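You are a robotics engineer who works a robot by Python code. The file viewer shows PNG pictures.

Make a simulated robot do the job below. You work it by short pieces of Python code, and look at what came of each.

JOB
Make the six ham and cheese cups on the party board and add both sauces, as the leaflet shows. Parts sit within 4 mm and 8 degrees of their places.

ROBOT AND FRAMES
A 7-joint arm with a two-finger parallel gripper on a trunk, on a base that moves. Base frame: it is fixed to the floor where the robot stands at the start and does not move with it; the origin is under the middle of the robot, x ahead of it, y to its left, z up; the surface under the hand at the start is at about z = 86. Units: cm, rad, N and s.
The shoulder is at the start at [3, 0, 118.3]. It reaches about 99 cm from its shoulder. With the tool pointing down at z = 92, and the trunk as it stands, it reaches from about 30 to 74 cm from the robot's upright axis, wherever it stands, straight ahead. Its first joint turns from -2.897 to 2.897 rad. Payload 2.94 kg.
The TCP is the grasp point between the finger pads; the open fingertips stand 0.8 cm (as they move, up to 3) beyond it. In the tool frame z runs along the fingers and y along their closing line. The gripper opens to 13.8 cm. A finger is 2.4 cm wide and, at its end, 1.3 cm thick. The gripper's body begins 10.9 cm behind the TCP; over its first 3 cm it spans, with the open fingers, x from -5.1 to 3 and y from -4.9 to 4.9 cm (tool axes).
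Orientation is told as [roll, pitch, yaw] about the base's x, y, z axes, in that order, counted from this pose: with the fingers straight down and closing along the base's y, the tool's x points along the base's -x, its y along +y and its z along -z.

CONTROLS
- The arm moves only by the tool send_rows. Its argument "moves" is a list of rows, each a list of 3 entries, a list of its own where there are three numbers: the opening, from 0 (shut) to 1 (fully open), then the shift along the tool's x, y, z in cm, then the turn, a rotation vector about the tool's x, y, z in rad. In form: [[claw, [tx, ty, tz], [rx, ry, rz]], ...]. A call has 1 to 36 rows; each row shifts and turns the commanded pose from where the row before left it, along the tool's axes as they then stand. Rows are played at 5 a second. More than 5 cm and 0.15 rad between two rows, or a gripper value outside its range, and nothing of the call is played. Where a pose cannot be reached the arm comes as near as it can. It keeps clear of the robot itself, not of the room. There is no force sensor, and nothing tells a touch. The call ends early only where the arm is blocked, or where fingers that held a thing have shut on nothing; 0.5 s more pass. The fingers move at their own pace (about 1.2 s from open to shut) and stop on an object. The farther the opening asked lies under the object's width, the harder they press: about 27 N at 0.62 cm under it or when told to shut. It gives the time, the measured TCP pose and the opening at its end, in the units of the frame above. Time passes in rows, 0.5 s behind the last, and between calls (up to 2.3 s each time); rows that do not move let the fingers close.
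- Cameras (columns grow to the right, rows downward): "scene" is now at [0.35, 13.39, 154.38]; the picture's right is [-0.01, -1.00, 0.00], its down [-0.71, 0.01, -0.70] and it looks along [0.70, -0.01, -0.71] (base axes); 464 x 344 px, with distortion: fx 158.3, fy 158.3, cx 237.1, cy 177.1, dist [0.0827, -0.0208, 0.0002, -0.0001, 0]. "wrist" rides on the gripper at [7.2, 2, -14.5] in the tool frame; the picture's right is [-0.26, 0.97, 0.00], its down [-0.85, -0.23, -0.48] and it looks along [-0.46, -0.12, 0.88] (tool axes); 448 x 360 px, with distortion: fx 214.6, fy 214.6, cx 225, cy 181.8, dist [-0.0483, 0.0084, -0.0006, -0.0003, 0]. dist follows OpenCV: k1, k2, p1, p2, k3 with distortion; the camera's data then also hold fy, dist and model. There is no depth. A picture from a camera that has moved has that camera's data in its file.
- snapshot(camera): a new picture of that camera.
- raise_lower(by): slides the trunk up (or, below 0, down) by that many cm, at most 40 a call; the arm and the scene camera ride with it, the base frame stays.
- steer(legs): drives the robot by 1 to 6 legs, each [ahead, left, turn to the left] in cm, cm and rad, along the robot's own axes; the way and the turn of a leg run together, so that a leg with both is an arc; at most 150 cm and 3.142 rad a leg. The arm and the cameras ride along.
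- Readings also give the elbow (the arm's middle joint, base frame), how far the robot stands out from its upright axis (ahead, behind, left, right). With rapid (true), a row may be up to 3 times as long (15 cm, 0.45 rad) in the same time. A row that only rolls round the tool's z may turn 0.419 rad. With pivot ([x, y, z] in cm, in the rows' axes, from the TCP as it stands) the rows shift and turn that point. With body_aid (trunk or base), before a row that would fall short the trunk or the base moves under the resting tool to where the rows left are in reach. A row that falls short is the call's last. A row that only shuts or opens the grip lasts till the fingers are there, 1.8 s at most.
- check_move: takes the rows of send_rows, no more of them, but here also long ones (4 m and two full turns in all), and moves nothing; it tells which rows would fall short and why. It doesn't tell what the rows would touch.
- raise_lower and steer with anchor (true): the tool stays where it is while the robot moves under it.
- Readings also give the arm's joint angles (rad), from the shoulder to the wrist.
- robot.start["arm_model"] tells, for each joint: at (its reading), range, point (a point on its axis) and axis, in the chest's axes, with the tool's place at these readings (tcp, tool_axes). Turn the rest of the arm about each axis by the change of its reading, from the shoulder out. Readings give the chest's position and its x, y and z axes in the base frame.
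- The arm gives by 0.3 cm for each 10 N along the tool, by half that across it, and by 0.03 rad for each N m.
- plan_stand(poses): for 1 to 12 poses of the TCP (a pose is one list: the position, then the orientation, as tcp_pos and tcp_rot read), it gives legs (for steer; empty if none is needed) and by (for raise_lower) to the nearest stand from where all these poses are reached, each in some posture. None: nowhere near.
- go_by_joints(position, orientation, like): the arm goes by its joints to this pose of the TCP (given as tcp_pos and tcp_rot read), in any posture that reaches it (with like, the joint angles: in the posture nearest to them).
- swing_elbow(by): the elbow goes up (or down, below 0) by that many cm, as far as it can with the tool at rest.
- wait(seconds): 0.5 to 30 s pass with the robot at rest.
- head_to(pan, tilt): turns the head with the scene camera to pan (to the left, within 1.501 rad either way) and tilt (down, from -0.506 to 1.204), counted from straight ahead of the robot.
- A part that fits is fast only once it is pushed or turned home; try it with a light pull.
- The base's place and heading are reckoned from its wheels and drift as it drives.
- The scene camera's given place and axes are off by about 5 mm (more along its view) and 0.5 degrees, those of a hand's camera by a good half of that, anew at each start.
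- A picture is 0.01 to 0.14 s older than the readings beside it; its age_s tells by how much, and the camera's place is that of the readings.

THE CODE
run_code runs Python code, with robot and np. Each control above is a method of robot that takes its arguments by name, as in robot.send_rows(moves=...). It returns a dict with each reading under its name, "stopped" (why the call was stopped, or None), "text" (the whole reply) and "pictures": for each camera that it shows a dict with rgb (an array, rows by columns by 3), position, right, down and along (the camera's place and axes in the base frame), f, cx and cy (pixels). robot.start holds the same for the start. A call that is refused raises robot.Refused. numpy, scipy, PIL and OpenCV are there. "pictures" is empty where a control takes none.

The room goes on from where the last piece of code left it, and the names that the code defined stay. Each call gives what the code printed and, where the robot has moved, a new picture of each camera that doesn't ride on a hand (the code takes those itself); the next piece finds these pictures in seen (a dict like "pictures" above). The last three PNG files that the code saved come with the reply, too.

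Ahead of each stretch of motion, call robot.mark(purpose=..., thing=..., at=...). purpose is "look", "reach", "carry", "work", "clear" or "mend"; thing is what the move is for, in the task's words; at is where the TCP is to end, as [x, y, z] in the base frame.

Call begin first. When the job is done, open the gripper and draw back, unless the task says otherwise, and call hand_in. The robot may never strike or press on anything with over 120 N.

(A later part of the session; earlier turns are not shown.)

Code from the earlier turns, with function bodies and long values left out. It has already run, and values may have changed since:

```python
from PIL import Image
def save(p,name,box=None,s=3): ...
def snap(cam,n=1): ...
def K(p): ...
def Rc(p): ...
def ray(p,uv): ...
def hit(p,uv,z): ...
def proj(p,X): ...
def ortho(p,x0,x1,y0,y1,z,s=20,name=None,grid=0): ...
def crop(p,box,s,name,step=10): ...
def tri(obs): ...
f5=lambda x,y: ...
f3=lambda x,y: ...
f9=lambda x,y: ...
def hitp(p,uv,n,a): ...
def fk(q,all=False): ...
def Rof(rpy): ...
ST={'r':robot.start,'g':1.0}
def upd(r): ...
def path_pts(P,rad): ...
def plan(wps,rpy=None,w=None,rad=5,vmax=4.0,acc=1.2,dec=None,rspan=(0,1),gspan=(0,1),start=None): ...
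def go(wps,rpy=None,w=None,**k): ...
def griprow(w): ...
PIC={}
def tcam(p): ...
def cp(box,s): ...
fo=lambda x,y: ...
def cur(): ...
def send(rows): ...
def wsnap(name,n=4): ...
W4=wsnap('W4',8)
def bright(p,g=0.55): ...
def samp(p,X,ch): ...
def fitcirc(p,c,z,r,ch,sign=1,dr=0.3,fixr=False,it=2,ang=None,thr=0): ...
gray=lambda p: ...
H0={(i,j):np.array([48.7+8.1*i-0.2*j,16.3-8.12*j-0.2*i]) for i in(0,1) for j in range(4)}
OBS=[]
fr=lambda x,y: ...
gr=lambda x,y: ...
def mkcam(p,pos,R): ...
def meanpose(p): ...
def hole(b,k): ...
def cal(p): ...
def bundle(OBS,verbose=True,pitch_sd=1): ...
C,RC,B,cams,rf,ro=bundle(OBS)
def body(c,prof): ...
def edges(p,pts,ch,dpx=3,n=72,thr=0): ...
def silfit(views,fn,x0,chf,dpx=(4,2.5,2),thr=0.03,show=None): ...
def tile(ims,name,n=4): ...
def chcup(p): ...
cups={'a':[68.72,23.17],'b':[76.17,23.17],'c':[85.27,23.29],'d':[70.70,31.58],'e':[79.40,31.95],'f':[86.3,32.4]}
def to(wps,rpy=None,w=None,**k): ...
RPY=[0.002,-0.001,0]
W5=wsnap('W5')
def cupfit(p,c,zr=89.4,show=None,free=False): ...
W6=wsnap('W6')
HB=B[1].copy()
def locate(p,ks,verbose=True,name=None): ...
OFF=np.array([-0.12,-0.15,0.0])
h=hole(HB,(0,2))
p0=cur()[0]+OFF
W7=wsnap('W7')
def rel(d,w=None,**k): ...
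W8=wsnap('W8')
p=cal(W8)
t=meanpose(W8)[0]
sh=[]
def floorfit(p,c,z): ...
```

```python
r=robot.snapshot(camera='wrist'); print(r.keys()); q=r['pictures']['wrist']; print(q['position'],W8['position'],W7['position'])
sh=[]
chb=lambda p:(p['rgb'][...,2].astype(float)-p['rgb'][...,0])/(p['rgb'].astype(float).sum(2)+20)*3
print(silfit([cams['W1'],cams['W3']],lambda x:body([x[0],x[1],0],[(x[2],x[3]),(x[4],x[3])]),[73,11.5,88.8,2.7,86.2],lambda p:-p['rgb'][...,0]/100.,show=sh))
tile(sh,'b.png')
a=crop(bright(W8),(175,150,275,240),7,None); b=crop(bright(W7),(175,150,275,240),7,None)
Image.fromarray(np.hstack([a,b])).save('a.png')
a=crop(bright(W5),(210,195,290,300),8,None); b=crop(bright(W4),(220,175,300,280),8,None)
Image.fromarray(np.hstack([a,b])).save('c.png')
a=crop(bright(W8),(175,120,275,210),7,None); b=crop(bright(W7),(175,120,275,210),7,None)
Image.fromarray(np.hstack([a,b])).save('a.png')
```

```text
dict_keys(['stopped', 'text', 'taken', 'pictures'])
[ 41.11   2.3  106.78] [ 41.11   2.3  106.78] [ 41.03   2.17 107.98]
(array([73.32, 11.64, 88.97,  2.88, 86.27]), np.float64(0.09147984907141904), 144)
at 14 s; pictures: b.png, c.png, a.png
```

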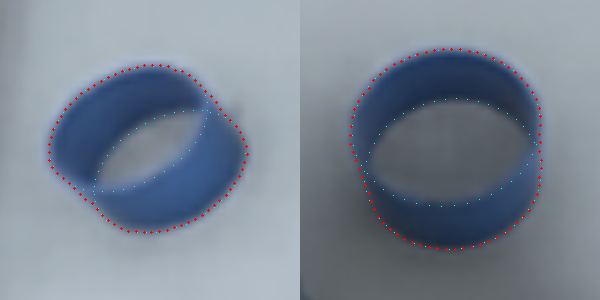

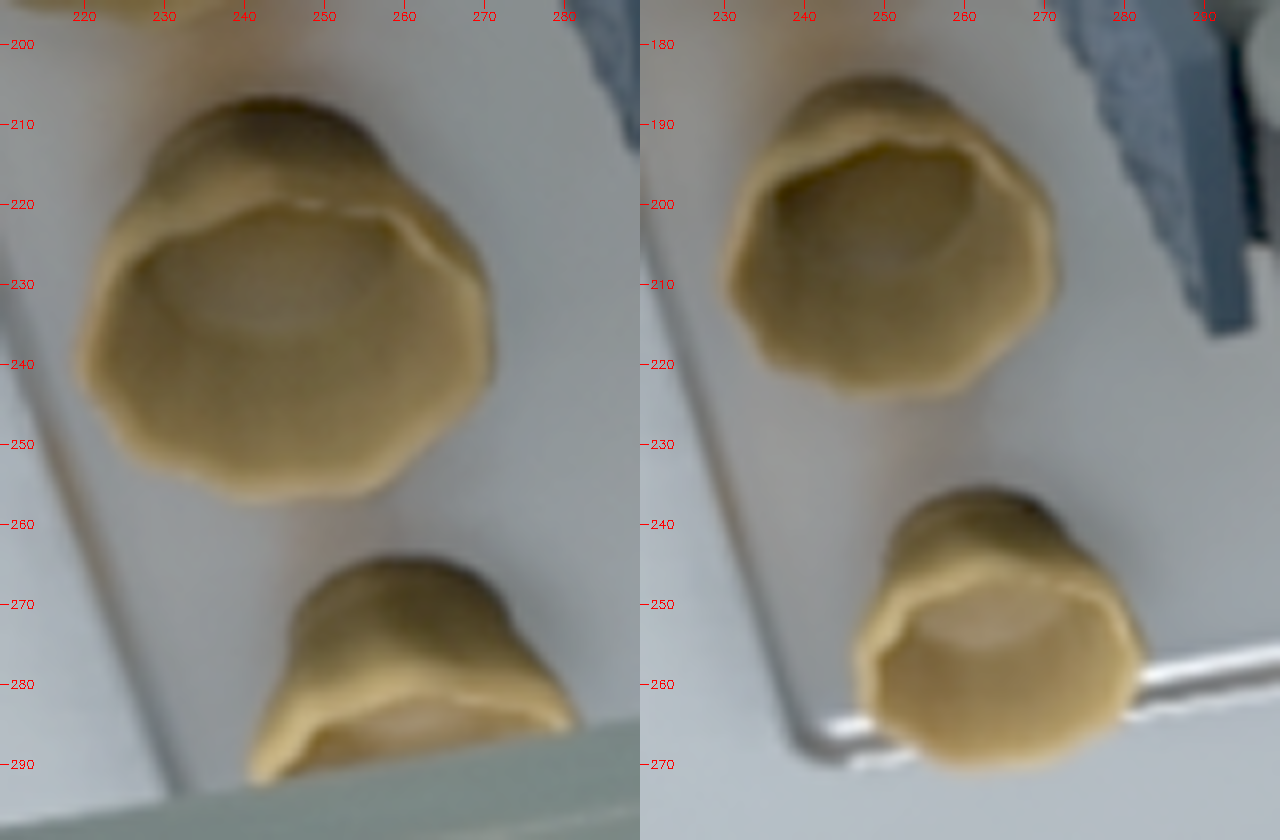

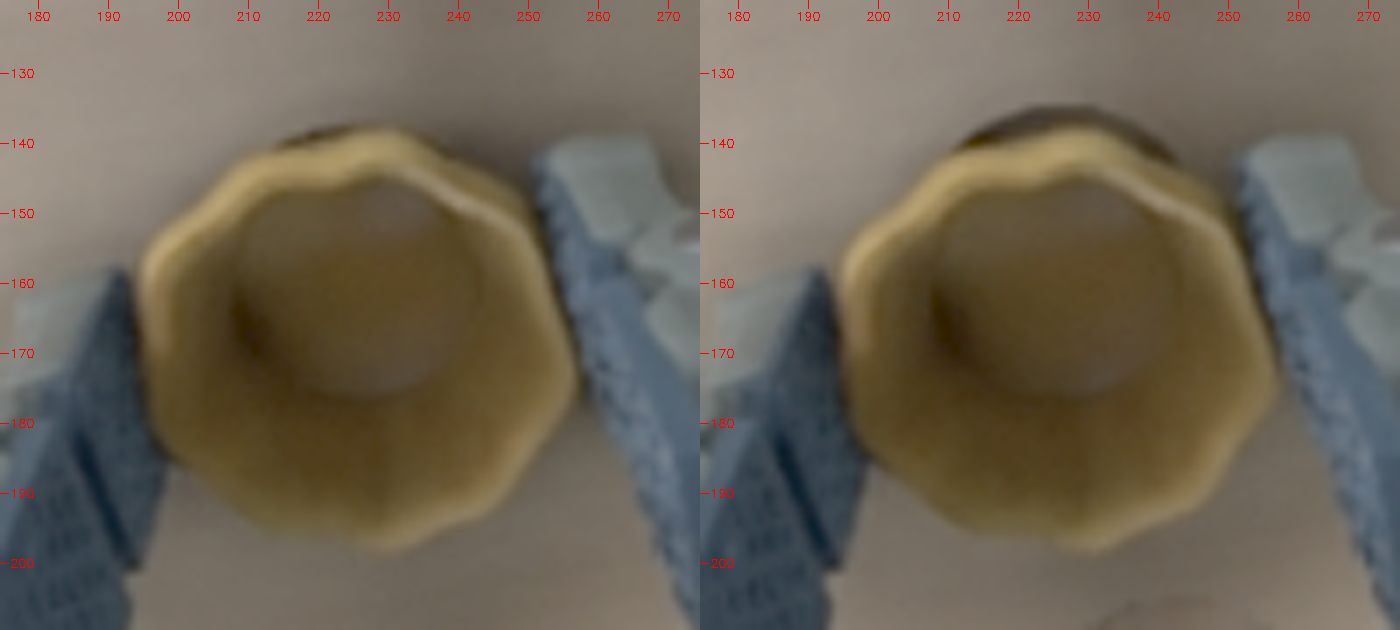

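```python
def release(w,thing):
    robot.mark(purpose='clear',thing=thing,at=(cur()[0]+OFF+[0,0,4]).round(2).tolist())
    send([griprow(w)])
def hop(dst,ztop,w=None,rpy=None,rad=4,**k):
    p0=cur()[0]+OFF; z1,z2=ztop if hasattr(ztop,'__len__') else (ztop,ztop)
    k.setdefault('dec',0.8)
    return to([[p0[0],p0[1],z1],[dst[0],dst[1],z2],dst],RPY if rpy is None else rpy,w,rad=rad,**k)
def reachcup(k):
    robot.mark(purpose='reach',thing='pastry cup',at=[*cups[k],90.9])
    send(hop([*cups[k],90.9],(98,97),6.4))
    P=wsnap('G'+k); sh=[]
    f=cupfit(cal(P),cups[k],show=sh); print(f,meanpose(P)[0])
    save(P['rgb'][::-1,::-1],'a.png',None,2)
    return f[0][:2]-meanpose(P)[0][:2]
release(6.4,'pastry cup')
P=wsnap('R1'); print(cupfit(cal(P),h,90.9),locate(cal(P),[(0,0),(0,1),(1,0),(1,2)],name='R1'))
print(reachcup('b'))
```

```text
t 14.7 pos [48.34, 0.19, 92.17] rot [0.001, 0.001, -0.001] w 6.39 stopped None
   meas-cmd [-0.17 -0.14  0.04] [-1.  2. -1.] | cmd-fk [ 15.99  14.2  118.25] [-1.75  0.85 -0.53] chest [15.87, 14.16, 118.33]
   hole (0, 0) [0.1  0.16] 1.98 0.010 90 True
   hole (0, 1) [0.08 0.11] 1.97 0.010 85 True
   hole (1, 0) [0.13 0.17] 1.97 0.015 90 True
   hole (1, 2) [0.09 0.07] 1.97 0.011 90 True
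(array([48.49,  0.26,  2.56]), np.float64(0.5617650351932326), 72) [0.09 0.14 0.  ]
t 18.4 pos [76.09, 23.2, 90.95] rot [0.001, -0.001, -0.001] w 6.39 stopped None
   meas-cmd [-0.2  -0.12  0.05] [-1.  0. -1.] | cmd-fk [ 16.14  14.17 118.34] [-1.66  1.78  1.07] chest [15.86, 14.16, 118.35]
(array([81.24, 22.5 ,  8.19]), np.float64(0.12855496231068742), 7) [76.07 23.2  90.92]
[ 5.17 -0.7 ]
at 18 s; pictures: scene, a.png
```

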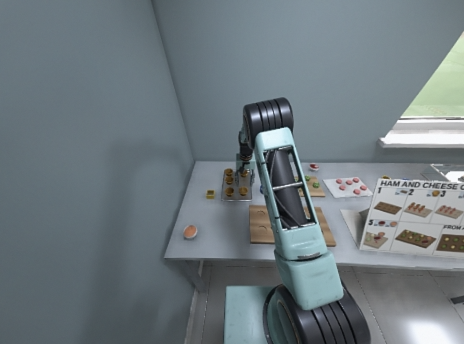

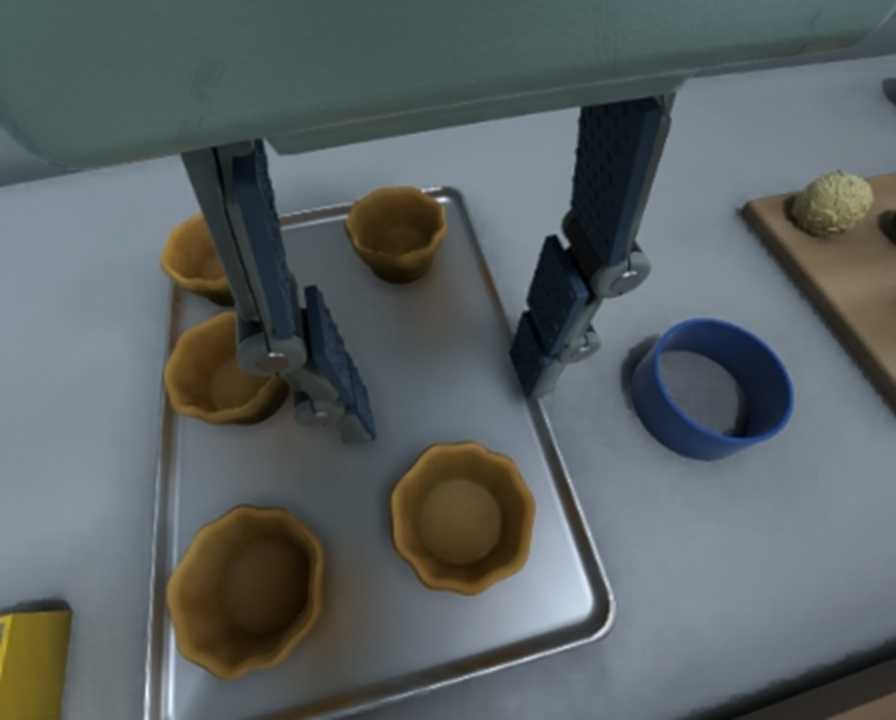

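```python
ims=[ortho(cal(PIC[n]),62,90,16,36,86.5,20,None,2) for n in('W6','W7','R1','Gb')]
Image.fromarray(np.hstack(ims)).save('a.png')
S3=snap('scene',8)
crop(S3,(200,150,320,250),9,'b.png')
sh=[]
p=cal(PIC['Gb'])
c=hit(p,(447-463/2,359-517/2),89.4);print(c)
print(cupfit(p,c,show=sh))
for k in 'cdef': print(k,cupfit(p,cups[k],show=sh),cups[k])
tile(sh,'c.png',5)
```

```text
[70.84 23.95 89.4 ]
(array([71.03, 23.95,  2.54]), np.float64(0.6812589421688884), 72)
c (array([85.35, 23.25,  2.61]), np.float64(0.4749881019956774), 71) [85.27, 23.29]
d (array([70.63, 31.5 ,  2.57]), np.float64(0.6719367375672789), 72) [70.7, 31.58]
e (array([79.32, 31.83,  2.66]), np.float64(0.4731497003891576), 58) [79.4, 31.95]
f (array([86.36, 32.31,  2.67]), np.float64(0.4374999322308497), 42) [86.3, 32.4]
at 18 s; pictures: a.png, b.png, c.png
```

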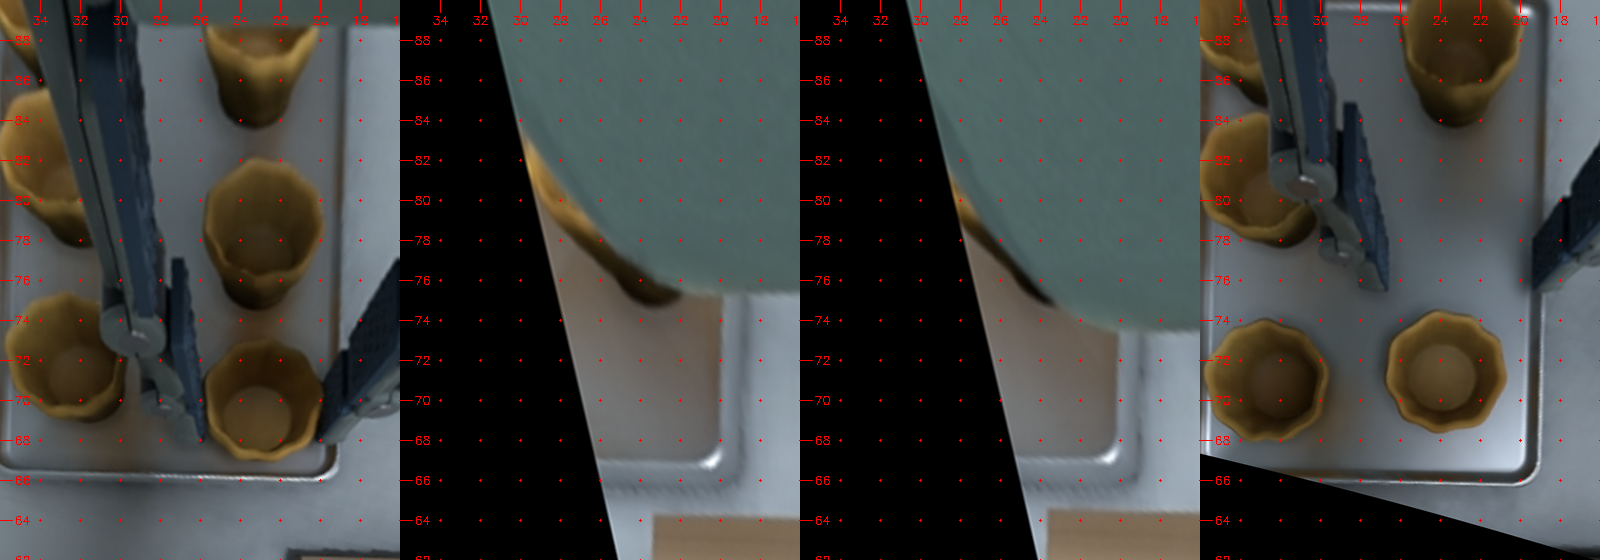

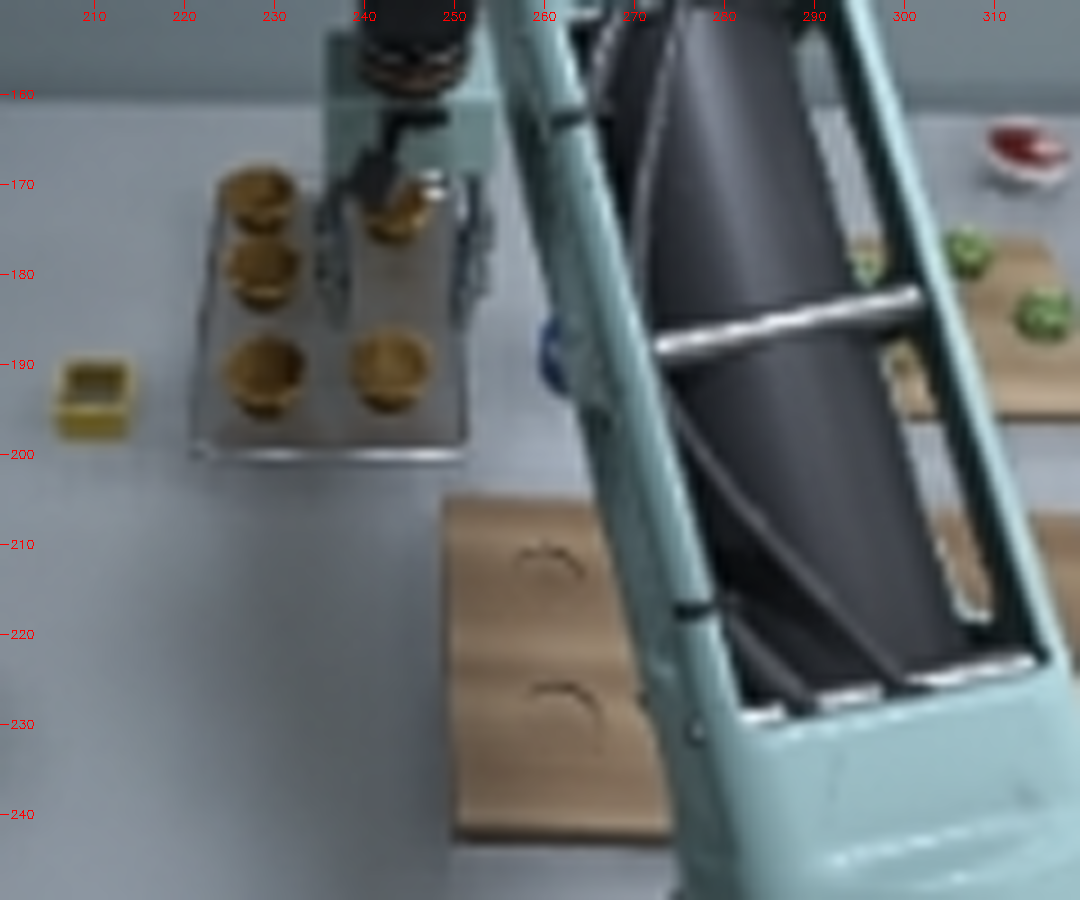

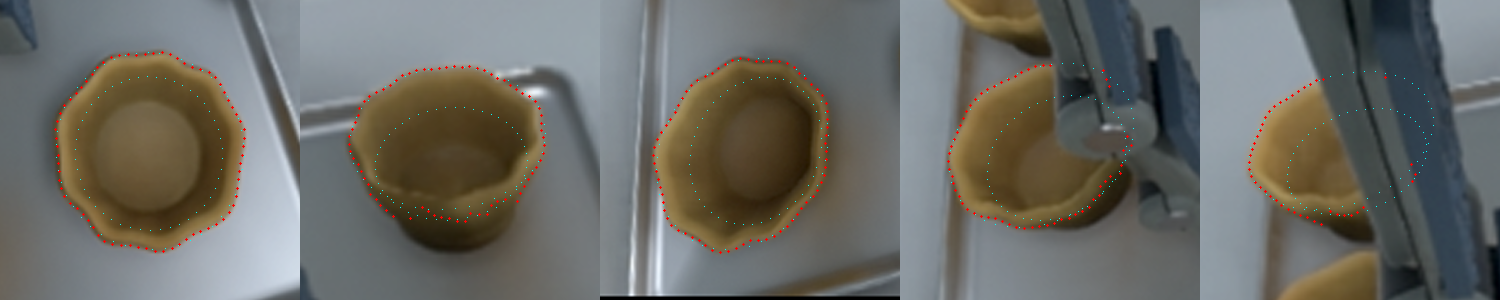

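```python
cups['b']=[71.03,23.95]; cups['c']=[85.3,23.26]; cups['d']=[70.64,31.52]; cups['e']=[79.35,31.9]
OFF=np.array([-0.18,-0.13,0.0])
robot.mark(purpose='mend',thing='pastry cup',at=[*cups['b'],90.9])
send(to([[75.3,23.92,90.9],[71.03,23.92,90.9]],RPY,None,rad=1,vmax=1.0,acc=0.35))
P=wsnap('Gb2'); print(cupfit(cal(P),cups['b']),meanpose(P)[0])
save(P['rgb'][::-1,::-1],'a.png',None,2)
```

```text
t 20.4 pos [70.93, 23.9, 90.86] rot [0.001, -0.001, -0.001] w 6.39 stopped None
   meas-cmd [-0.28 -0.15 -0.04] [-1.  0. -1.] | cmd-fk [ 15.97  14.24 118.25] [-0.41 -1.85 -1.51] chest [15.87, 14.17, 118.35]
(array([70.95, 23.92,  2.55]), np.float64(0.5501196114428737), 72) [71.02 23.84 90.87]
at 20 s; pictures: scene, a.png
```

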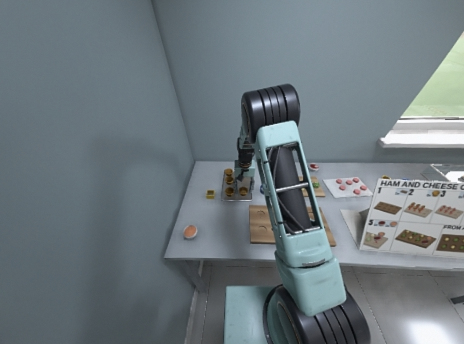

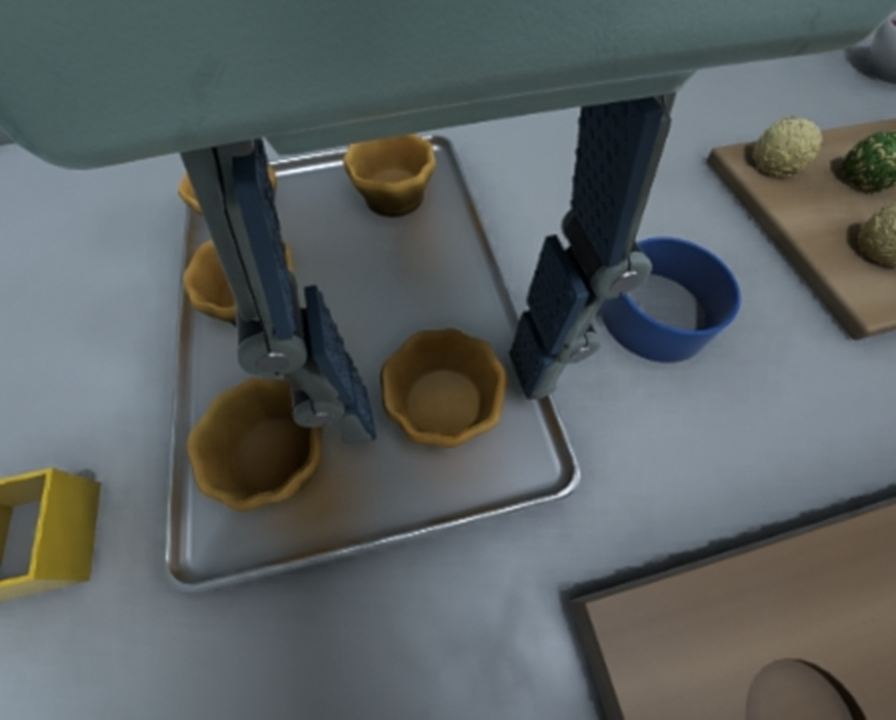

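```python
def hop(dst,ztop,w=None,rpy=None,rad=4,**k):
    p0=cur()[0]+OFF; z1,z2=ztop if hasattr(ztop,'__len__') else (ztop,ztop)
    k.setdefault('dec',0.7); k.setdefault('acc',0.9); k.setdefault('vmax',3.6)
    return to([[p0[0],p0[1],z1],[dst[0],dst[1],z2],dst],RPY if rpy is None else rpy,w,rad=rad,**k)
FILLED={(0,2)}
def free(k=None): return [q for q in H0 if q not in FILLED and q!=k]
def carrycup(c,k):
    send([griprow(4.7)])
    P=wsnap('H'+c); t=meanpose(P)[0]; f=cupfit(cal(P),t); d=f[0][:2]-t[:2]; print('in hand',d,f)
    assert 4.85<ST['r']['gripper_width']<5.5 and np.abs(d).max()<0.5
    ST['zg']=cur()[0][2]
    h=hole(HB,k)
    robot.mark(purpose='carry',thing='pastry cup',at=[round(h[0],2),round(h[1],2),92.3])
    send(hop([h[0]-d[0],h[1]-d[1],94.0],(98.5,99),rad=3.5))
    P=wsnap('P'+c); p=cal(P); t=meanpose(P)[0]
    f=cupfit(p,t,t[2]-(ST['zg']-89.42)); s=locate(p,free(k),False,name='P'+c)
    e=(h+s)[:2]-f[0][:2]; print('fit',f,'in hand',f[0][:2]-t[:2],'shift',s,'err',e)
    save(P['rgb'][::-1,::-1],'a.png',None,2)
    return e
e=carrycup('b',(0,1))
sh=[]
print('cup a',silfit([cal(PIC['Pb']),cal(PIC['R1'])],lambda x:body(x[:3],[(0,x[3]),(-1,2.1)]),[48.45,.2,90.8,2.55],chcup,show=sh)); tile(sh,'b.png')
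```

```text
t 20.9 pos [70.93, 23.91, 90.87] rot [0.001, -0.001, -0.001] w 5.12 stopped None
   meas-cmd [-0.28 -0.14 -0.03] [-1.  0. -1.] | cmd-fk [ 15.99  14.29 118.24] [-1.14 -1.06 -2.23] chest [15.87, 14.16, 118.35]
in hand [-0.08  0.  ] (array([70.95, 23.85,  2.55]), np.float64(0.4815672016860426), 72)
t 24.4 pos [48.6, 8.14, 94.15] rot [0.001, -0.001, 0.001] w 5.12 stopped None
   meas-cmd [-0.28 -0.18  0.15] [-1. -0.  1.] | cmd-fk [ 16.01  14.21 118.21] [-2.16 -1.87  1.23] chest [15.87, 14.17, 118.35]
fit (array([48.58,  8.16,  2.57]), np.float64(0.5337845363305149), 68) in hand [-0.09  0.03] shift [0.11 0.02 0.  ] err [0.15 0.06]
cup a (array([48.39,  0.29, 91.19,  2.51]), np.float64(0.5977291271878187), 132)
at 24 s; pictures: scene, a.png, b.png
```

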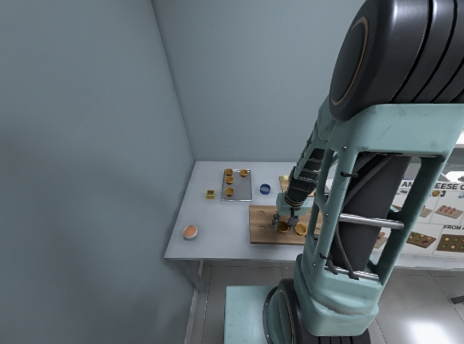

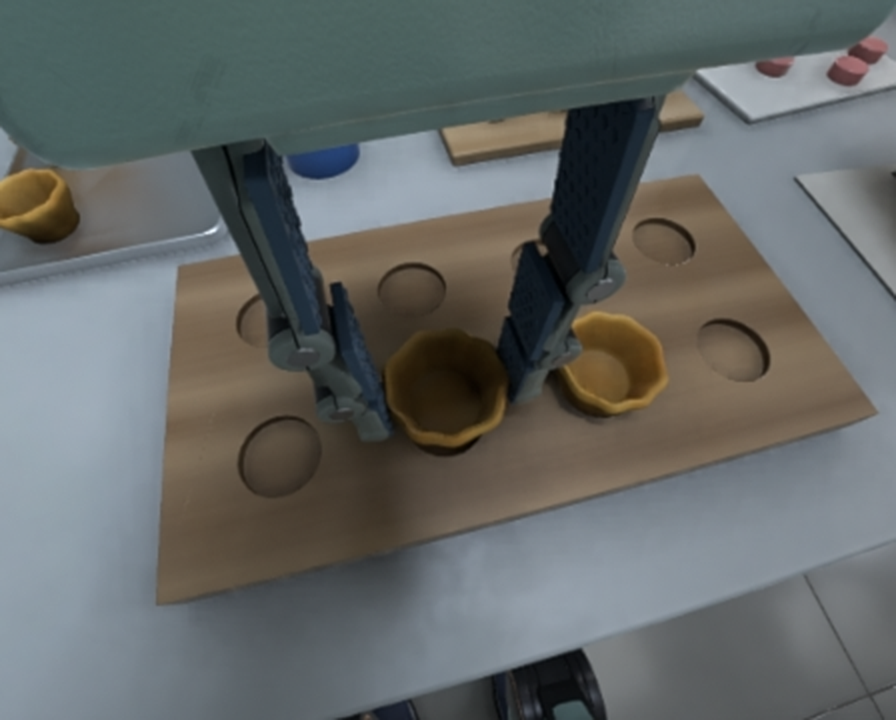

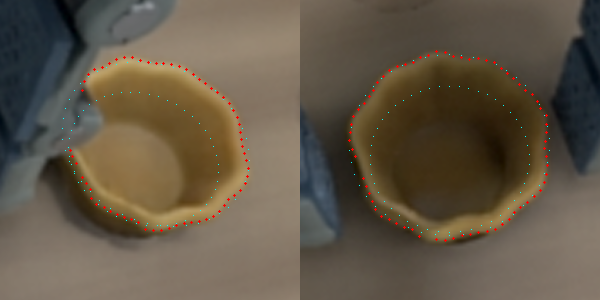

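```python
def setcup(c,k,e):
    dz=ST['zg']+1.35-cur()[0][2]; p0=cur()[0]
    send(plan([p0+[e[0],e[1],dz*.45],p0+[e[0],e[1],dz]],acc=0.4,rad=0.5))
    P=wsnap('Q'+c); p=cal(P); t=meanpose(P)[0]
    f=cupfit(p,t,t[2]-(ST['zg']-89.42)); s=locate(p,free(k),False,name='Q'+c)
    e=(hole(HB,k)+s)[:2]-f[0][:2]; print('fit',f,'in hand',f[0][:2]-t[:2],'shift',s,'err',e,'z',t[2])
    FILLED.add(k); return e,t[2]
print(setcup('b',(0,1),e))
C,RC,B,cams,rf,ro=bundle(OBS)
sh=[]
print('cup a',silfit([cams[n] for n in('Pb','Qb','R1')],lambda x:body(x[:3],[(0,2.55),(-1,2.1)]),[48.45,.2,90.8],chcup,show=sh)); tile(sh,'b.png')
for n in ('W8','R1','Qb'): print(n,cams[n]['T'][0])
```

```text
t 25.6 pos [48.79, 8.14, 92.4] rot [0.001, -0.001, -0.001] w 5.12 stopped None
   meas-cmd [-0.24 -0.23  0.15] [-1.  0. -1.] | cmd-fk [ 16.05  14.34 118.23] [-1.07 -0.84 -2.53] chest [15.86, 14.17, 118.35]
fit (array([48.69,  8.11,  2.56]), np.float64(0.565401295327824), 72) in hand [-0.1   0.01] shift [ 0.07 -0.04  0.  ] err [-0.    0.04] z 92.35045168691329
(array([-0.  ,  0.04]), np.float64(92.35045168691329))
mount [-0.14 -0.13  0.19] [-3.65  0.26 -1.  ] sd [0.09 0.03 0.18] [0.81 1.14 1.12]
finger [1.18 0.68 2.68 3.26 3.98 7.3  0.14] [-0.049, 0.037, 0.035, -0.032, -0.017]
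board [[52.62, 4.139, 88.483, -0.025, 8.004], [52.541, 4.117, 88.483, -0.026, 8.004]] [0.19 0.01] [0.12 0.07 0.   0.09 0.03 0.  ]
rms 0.34205228554896644 0.061499195177375406
['Pb', 'Qb', 'R1', 'W0', 'W1', 'W2', 'W3', 'W4', 'W7', 'W8']
[[-0.02  0.02 -0.04  0.53 -0.13 -0.84]
 [ 0.03  0.01 -0.04  0.63  0.07  0.14]
 [-0.01 -0.03 -0.   -0.9   0.1   0.12]
 [ 0.    0.02  0.01  0.49 -0.33  0.47]
 [-0.   -0.02 -0.01 -0.5   0.1  -0.47]
 [-0.02  0.05 -0.01  1.02  0.28 -0.22]
 [ 0.02  0.01  0.05  0.37  0.55 -0.14]
 [-0.02 -0.02  0.01 -0.11  0.22  0.48]
 [ 0.01  0.03  0.05 -0.56 -0.23 -0.62]
 [ 0.   -0.06 -0.03 -1.23 -0.32  1.  ]]
cup a (array([48.47,  0.22, 90.96]), np.float64(0.5145613622889016), 189)
W8 [48.38  0.18 92.27]
R1 [48.38  0.21 92.15]
Qb [48.82  8.11 92.31]
at 26 s; pictures: scene, b.png
```

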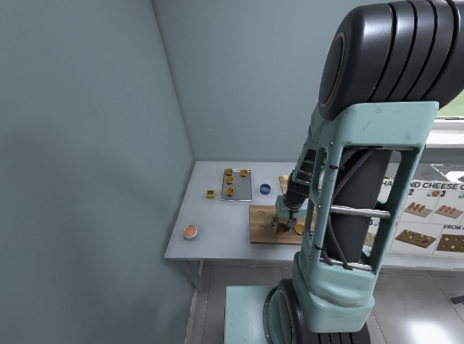

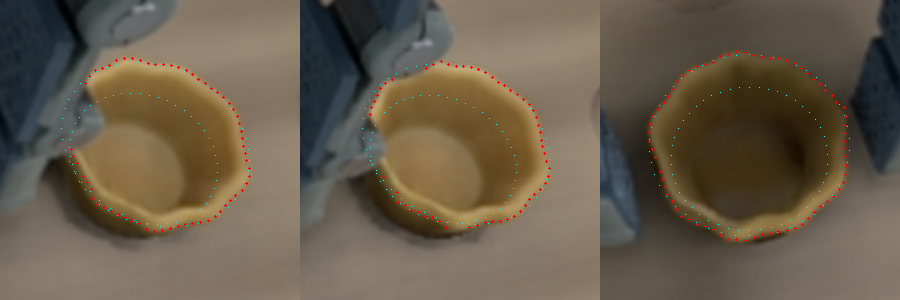

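```python
HB=B[1].copy(); OFF=np.array([-0.22,-0.15,0.0])
def reachcup(k):
    robot.mark(purpose='reach',thing='pastry cup',at=[*cups[k],90.9])
    send(hop([*cups[k],93.8],(98.5,97),6.6,gspan=(.3,.6)))
    P=wsnap('F'+k); f=cupfit(cal(P),cups[k],89.47); e=f[0][:2]-meanpose(P)[0][:2]; print(f,e)
    save(P['rgb'][::-1,::-1],'b.png',None,2)
    assert np.abs(e).max()<0.5 and abs(f[0][2]-2.55)<.12
    p0=cur()[0]; dz=90.9-p0[2]
    send(plan([p0+[e[0],e[1],dz*.35],p0+[e[0],e[1],dz]],acc=0.6,rad=0.5))
    P=wsnap('G'+k); f=cupfit(cal(P),cups[k],89.47); e=f[0][:2]-meanpose(P)[0][:2]; print(f,e)
    save(P['rgb'][::-1,::-1],'b.png',None,2)
    assert np.abs(e).max()<0.3 and abs(f[0][2]-2.55)<.12
release(6.4,'pastry cup')
reachcup('c')
e=carrycup('c',(0,0))
```

```text
t 26.2 pos [48.79, 8.14, 92.39] rot [0.001, -0.001, -0.001] w 6.38 stopped None
   meas-cmd [-0.24 -0.23  0.14] [-1.  0. -1.] | cmd-fk [ 16.05  14.34 118.23] [-1.07 -0.84 -2.53] chest [15.87, 14.16, 118.34]
t 30.3 pos [85.45, 23.23, 93.73] rot [-0.002, -0.004, 0.0] w 6.73 stopped None
   meas-cmd [-0.07 -0.18 -0.07] [-4.   -3.   -0.01] | cmd-fk [ 15.98  14.19 118.26] [-3.67 -2.08 -0.81] chest [15.87, 14.16, 118.35]
(array([85.2 , 23.24,  2.54]), np.float64(0.4151517307468069), 72) [-0.23  0.01]
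t 31.6 pos [84.9, 23.17, 90.78] rot [-0.002, -0.004, 0.0] w 6.73 stopped None
   meas-cmd [-0.39 -0.25 -0.12] [-4.   -3.   -0.01] | cmd-fk [ 16.2   14.37 118.36] [-5.45 -0.43 -2.22] chest [15.87, 14.16, 118.35]
(array([85.08, 23.27,  2.55]), np.float64(0.6445143471259485), 67) [0.14 0.08]
t 32.7 pos [84.89, 23.18, 90.8] rot [-0.002, -0.004, 0.0] w 4.95 stopped None
   meas-cmd [-0.4  -0.24 -0.1 ] [-4.   -3.   -0.01] | cmd-fk [ 16.17  14.21 118.37] [-1.79 -1.93 -2.26] chest [15.87, 14.16, 118.35]
in hand [ 0.18 -0.01] (array([85.11, 23.19,  2.55]), np.float64(0.5907006991776758), 66)
t 36.8 pos [48.58, 16.18, 93.88] rot [0.0, -0.002, 0.002] w 4.95 stopped None
   meas-cmd [-0.31 -0.2  -0.12] [-2. -1.  2.] | cmd-fk [ 16.13  14.28 118.35] [-2.05  2.29  0.27] chest [15.87, 14.16, 118.3]
fit (array([48.87, 16.12,  2.59]), np.float64(0.6084182014451471), 64) in hand [ 0.24 -0.01] shift [-0.17  0.02  0.  ] err [-0.19  0.12]
at 37 s; pictures: scene, b.png, a.png
```

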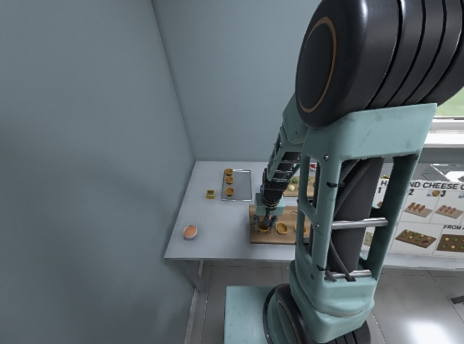

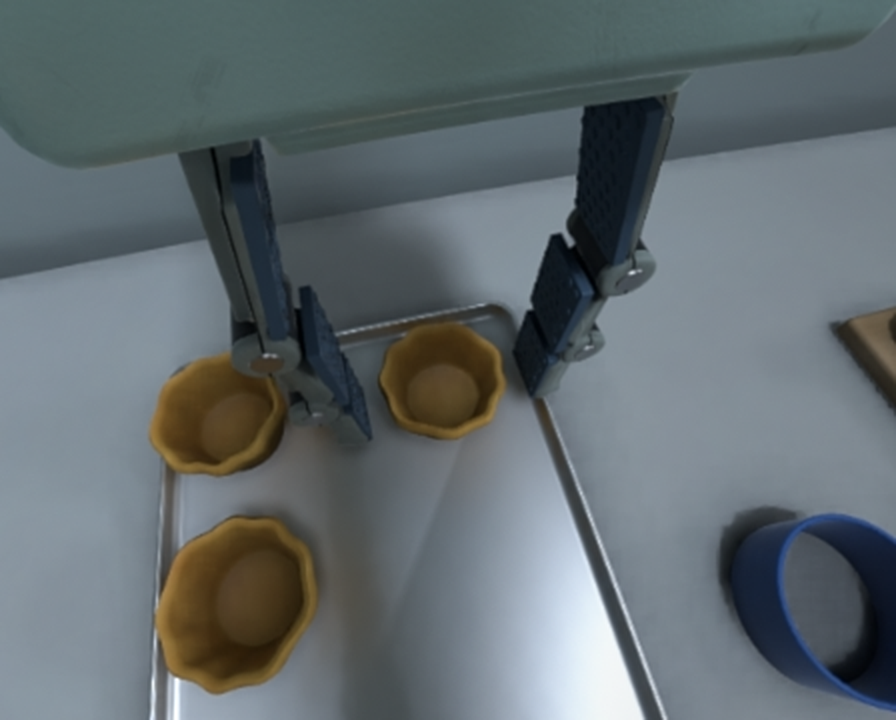

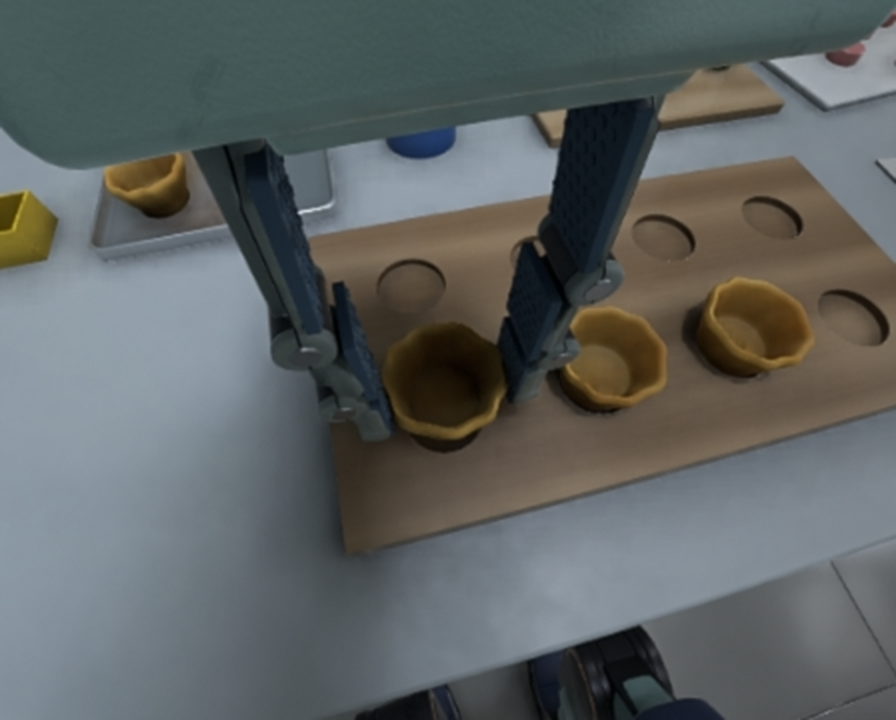

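```python
ST['dr']=meanpose(PIC['Hc'])[0][2]-89.47
def carrycup(c,k):
    send([griprow(4.7)])
    P=wsnap('H'+c); t=meanpose(P)[0]; f=cupfit(cal(P),t,89.47); d=f[0][:2]-t[:2]; print('in hand',d,f)
    assert 4.8<ST['r']['gripper_width']<5.5 and np.abs(d).max()<0.5
    ST['zg']=cur()[0][2]; ST['dr']=t[2]-89.47
    h=hole(HB,k)
    robot.mark(purpose='carry',thing='pastry cup',at=[round(h[0],2),round(h[1],2),92.3])
    send(hop([h[0]-d[0],h[1]-d[1],94.0],(98.5,99),rad=3.5))
    P=wsnap('P'+c); p=cal(P); t=meanpose(P)[0]
    f=cupfit(p,t,t[2]-ST['dr']); s=locate(p,free(k),False,name='P'+c)
    e=(h+s)[:2]-f[0][:2]; print('fit',f,'in hand',f[0][:2]-t[:2],'shift',s,'err',e)
    save(P['rgb'][::-1,::-1],'a.png',None,2)
    return e
def setcup(c,k,e):
    dz=ST['zg']+1.35-cur()[0][2]; p0=cur()[0]
    send(plan([p0+[e[0],e[1],dz*.45],p0+[e[0],e[1],dz]],acc=0.4,rad=0.5))
    P=wsnap('Q'+c); p=cal(P); t=meanpose(P)[0]
    f=cupfit(p,t,t[2]-ST['dr']); s=locate(p,free(k),False,name='Q'+c)
    e=(hole(HB,k)+s)[:2]-f[0][:2]; print('fit',f,'in hand',f[0][:2]-t[:2],'shift',s,'err',e,'rim z',t[2]-ST['dr'])
    save(P['rgb'][::-1,::-1],'a.png',None,2)
    FILLED.add(k); return e,t[2]-ST['dr']
print(setcup('c',(0,0),np.array([-0.11,0.12])))
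```

```text
t 38.1 pos [48.61, 16.34, 92.32] rot [0.0, -0.002, 0.002] w 4.95 stopped None
   meas-cmd [-0.17 -0.16  0.07] [-2. -1.  2.] | cmd-fk [ 16.02  14.16 118.21] [-1.84  0.9   0.84] chest [15.87, 14.16, 118.3]
fit (array([48.76, 16.39,  2.55]), np.float64(0.6523656801281845), 72) in hand [0.15 0.03] shift [-0.03  0.01  0.  ] err [ 0.06 -0.16] rim z 91.00222383651762
(array([ 0.06, -0.16]), np.float64(91.00222383651762))
at 38 s; pictures: scene, a.png
```

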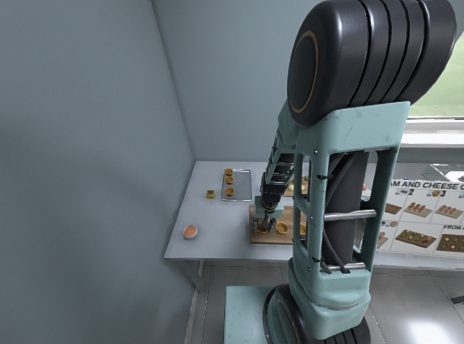

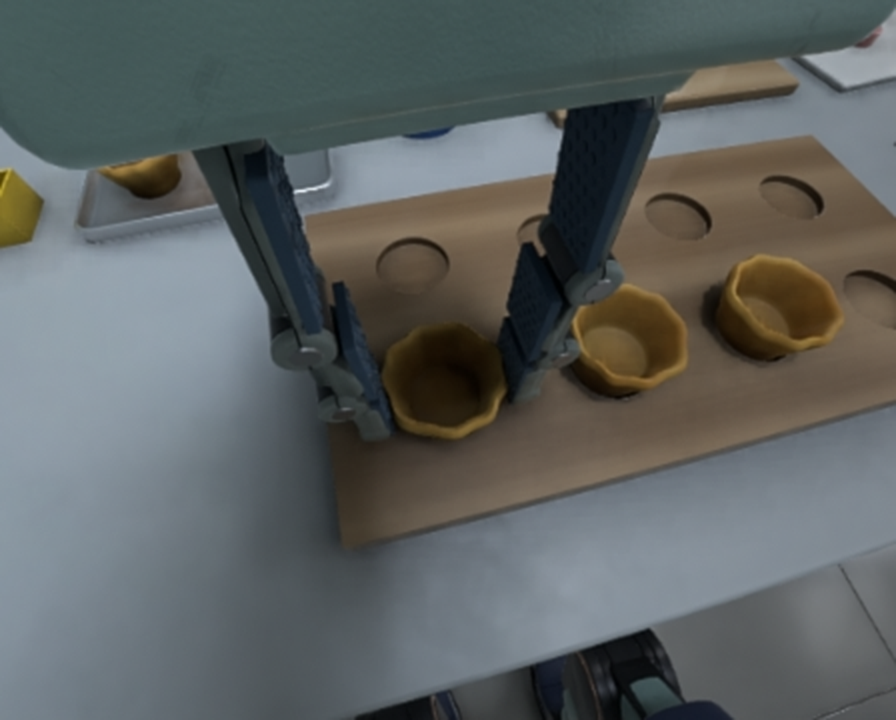

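```python
release(6.4,'pastry cup')
reachcup('d')
e=carrycup('d',(1,2))
assert np.abs(e).max()<0.35
print(setcup('d',(1,2),e*0.6))
```

```text
t 38.6 pos [48.61, 16.34, 92.32] rot [0.0, -0.002, 0.002] w 6.41 stopped None
   meas-cmd [-0.17 -0.16  0.07] [-2. -1.  2.] | cmd-fk [ 16.02  14.18 118.23] [-2.12 -0.09  0.77] chest [15.87, 14.16, 118.29]
t 41.9 pos [70.62, 31.46, 93.78] rot [-0.001, 0.0, 0.001] w 6.41 stopped None
   meas-cmd [-0.24 -0.21 -0.02] [-3.  1.  1.] | cmd-fk [ 16.    14.3  118.38] [-2.56 -0.55  0.01] chest [15.87, 14.16, 118.36]
(array([70.57, 31.46,  2.56]), np.float64(0.4239110634979113), 72) [-0.08 -0.03]
t 43.3 pos [70.54, 31.48, 90.7] rot [-0.001, 0.0, 0.001] w 6.41 stopped None
   meas-cmd [-0.24 -0.16 -0.2 ] [-3.  1.  1.] | cmd-fk [ 16.15  14.28 118.4 ] [-1.71  0.01 -1.26] chest [15.88, 14.17, 118.36]
(array([70.59, 31.44,  2.55]), np.float64(0.5487972523735678), 72) [0.09 0.  ]
t 44.4 pos [70.54, 31.48, 90.72] rot [-0.001, -0.002, 0.001] w 5.14 stopped None
   meas-cmd [-0.24 -0.16 -0.18] [-3. -1.  1.] | cmd-fk [ 16.15  14.28 118.4 ] [-1.71  0.01 -1.26] chest [15.87, 14.16, 118.36]
in hand [0.08 0.  ] (array([70.58, 31.44,  2.55]), np.float64(0.599622169487958), 72)
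t 48.3 pos [56.44, -0.08, 93.95] rot [-0.001, -0.002, 0.001] w 5.14 stopped None
   meas-cmd [-0.14 -0.24 -0.05] [-3. -1.  1.] | cmd-fk [ 15.98  14.26 118.32] [-2.22  0.42  1.22] chest [15.87, 14.16, 118.3]
fit (array([56.52, -0.08,  2.58]), np.float64(0.5197098509661942), 70) in hand [0.09 0.03] shift [-0.04 -0.02  0.  ] err [-0.12  0.06]
t 49.7 pos [56.25, -0.06, 92.21] rot [-0.001, -0.002, 0.001] w 5.14 stopped None
   meas-cmd [-0.26 -0.26 -0.04] [-3. -1.  1.] | cmd-fk [ 16.09  14.21 118.34] [-1.27  0.14  0.39] chest [15.85, 14.16, 118.31]
fit (array([56.39, -0.03,  2.56]), np.float64(0.6918262924577476), 72) in hand [0.09 0.01] shift [ 0.03 -0.01  0.  ] err [0.08 0.03] rim z 90.92369702476061
(array([0.08, 0.03]), np.float64(90.92369702476061))
at 50 s; pictures: scene, b.png, a.png
```

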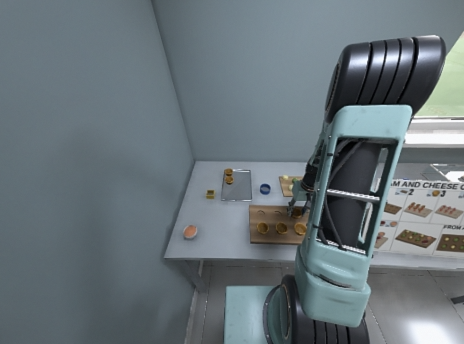

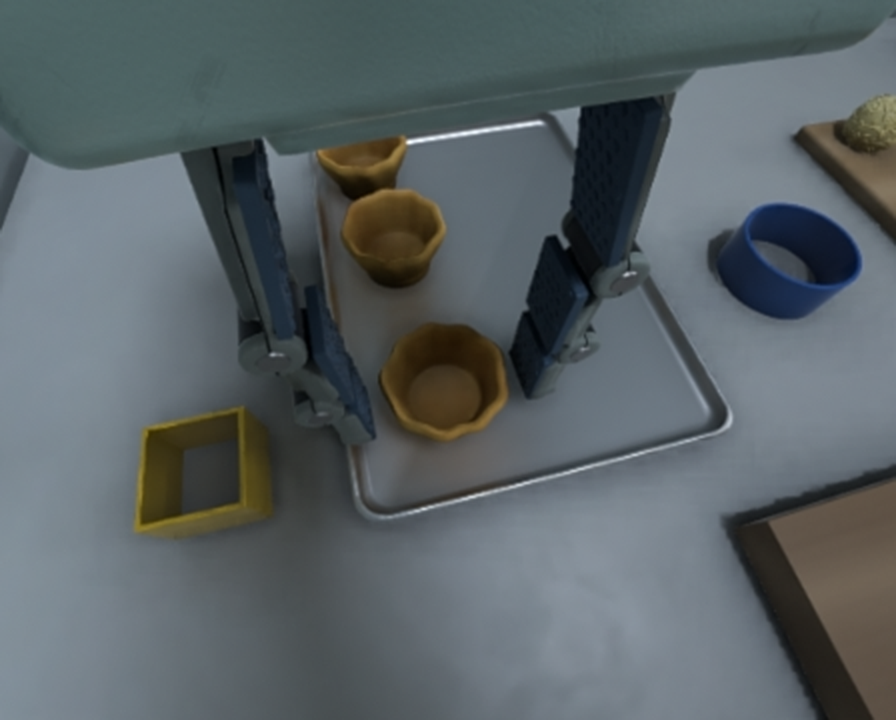

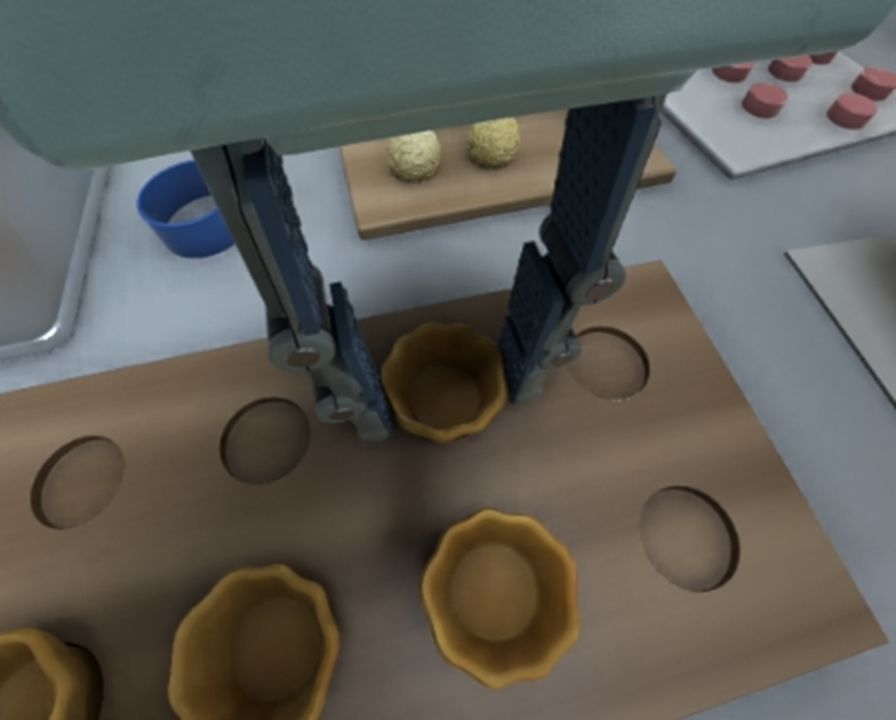

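```python
OFF=np.array([-0.22,-0.2,0.0]); cups['e']=[79.26,31.84]; cups['f']=[86.17,32.28]
release(6.4,'pastry cup')
reachcup('e')
e=carrycup('e',(1,1))
assert np.abs(e).max()<0.35
print(setcup('e',(1,1),e*0.6))
```

```text
t 50.3 pos [56.24, -0.05, 92.19] rot [-0.003, 0.0, 0.001] w 6.42 stopped None
   meas-cmd [-0.27 -0.25 -0.06] [-5.  1.  1.] | cmd-fk [ 16.13  14.34 118.32] [-4.01  0.96 -2.37] chest [15.87, 14.17, 118.3]
t 54.2 pos [79.32, 31.71, 93.67] rot [-0.001, 0.0, -0.001] w 6.72 stopped None
   meas-cmd [-0.16 -0.33 -0.13] [-3.  1. -1.] | cmd-fk [ 15.96  14.43 118.49] [-1.15  3.1  -3.09] chest [15.87, 14.17, 118.3]
(array([79.16, 31.76,  2.55]), np.float64(0.4958264705740305), 72) [-0.19  0.11]
t 55.7 pos [79.14, 31.93, 90.73] rot [0.001, 0.0, -0.001] w 6.72 stopped None
   meas-cmd [-0.15 -0.22 -0.17] [-1.  1. -1.] | cmd-fk [ 15.99  14.36 118.57] [-1.59  1.12 -1.29] chest [15.76, 14.14, 118.44]
(array([79.27, 31.78,  2.55]), np.float64(0.5623116866282842), 72) [ 0.08 -0.1 ]
t 56.6 pos [79.22, 31.78, 90.7] rot [-0.001, 0.0, -0.001] w 5.1 stopped None
   meas-cmd [-0.07 -0.37 -0.2 ] [-3.  1. -1.] | cmd-fk [ 15.97  14.34 118.6 ] [-1.87  2.1  -0.76] chest [15.76, 14.13, 118.44]
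in hand [-0.05  0.  ] (array([79.14, 31.81,  2.54]), np.float64(0.5511984548346476), 72)
t 60.5 pos [56.66, 7.99, 93.84] rot [0.0, 0.0, -0.004] w 5.09 stopped None
   meas-cmd [-0.26 -0.22 -0.16] [-2.  1. -4.] | cmd-fk [ 16.04  14.31 118.49] [-2.03 -0.87 -3.63] chest [15.76, 14.14, 118.44]
fit (array([56.59,  8.04,  2.56]), np.float64(0.7418982886712655), 70) in hand [-0.04  0.  ] shift [-0.07 -0.02  0.  ] err [-0.01 -0.05]
t 61.7 pos [56.69, 7.96, 92.24] rot [0.0, 0.0, -0.002] w 5.09 stopped None
   meas-cmd [-0.22 -0.23 -0.01] [-2.  1. -2.] | cmd-fk [ 15.96  14.31 118.39] [-1.37 -0.95 -0.45] chest [15.77, 14.13, 118.44]
fit (array([56.64,  7.96,  2.55]), np.float64(0.5578649514084582), 72) in hand [-0.06 -0.  ] shift [-0.01  0.05  0.  ] err [-0.01  0.1 ] rim z 90.99536629182055
(array([-0.01,  0.1 ]), np.float64(90.99536629182055))
at 62 s; pictures: scene, b.png, a.png
```

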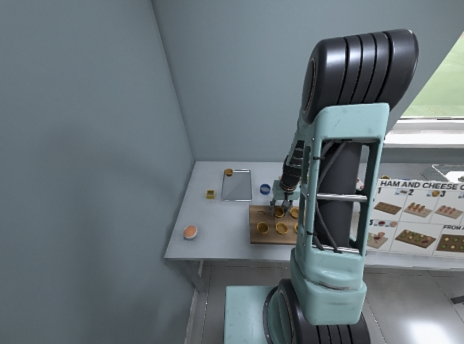

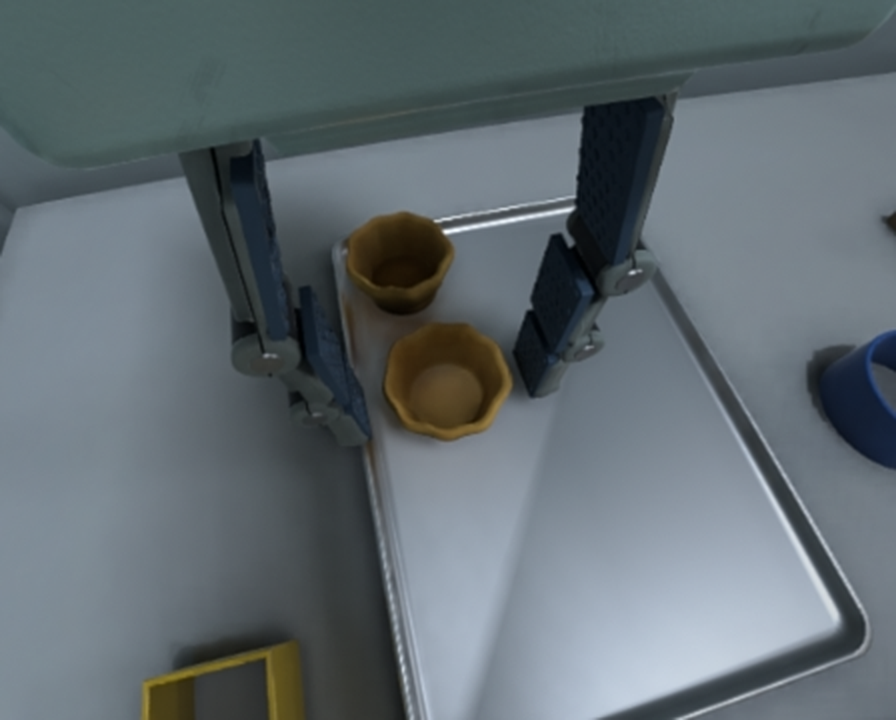

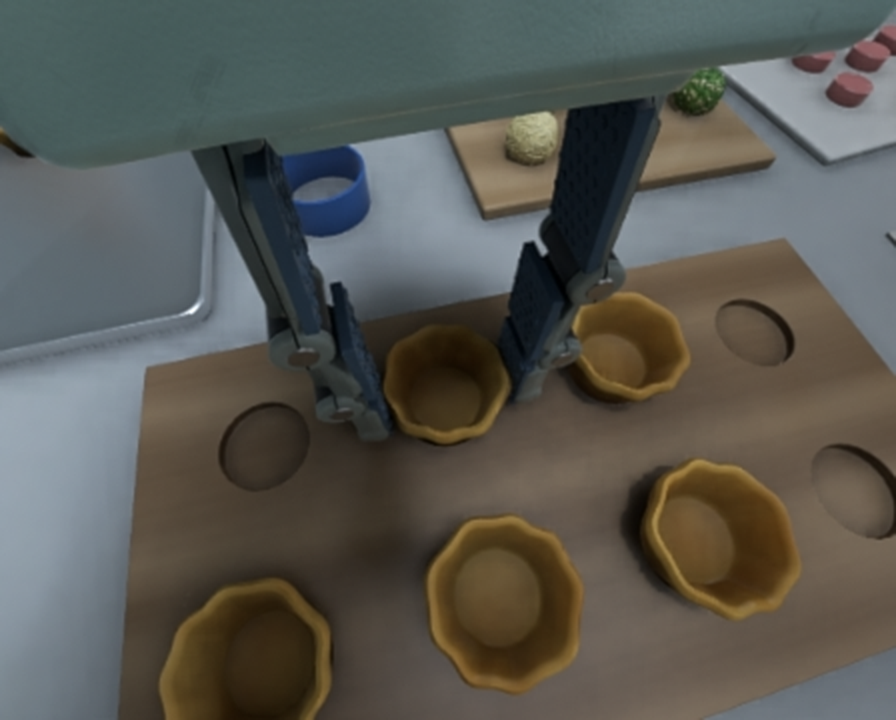

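```python
ck=robot.check_move(moves=hop([*cups['f'],90.9],(98.5,98.5),6.6)); print(ck['text'],[k for k in ck])
```

```text
every row is in reach ['stopped', 'text', 'every row is in reach', 'pictures']
at 62 s; pictures: scene
```

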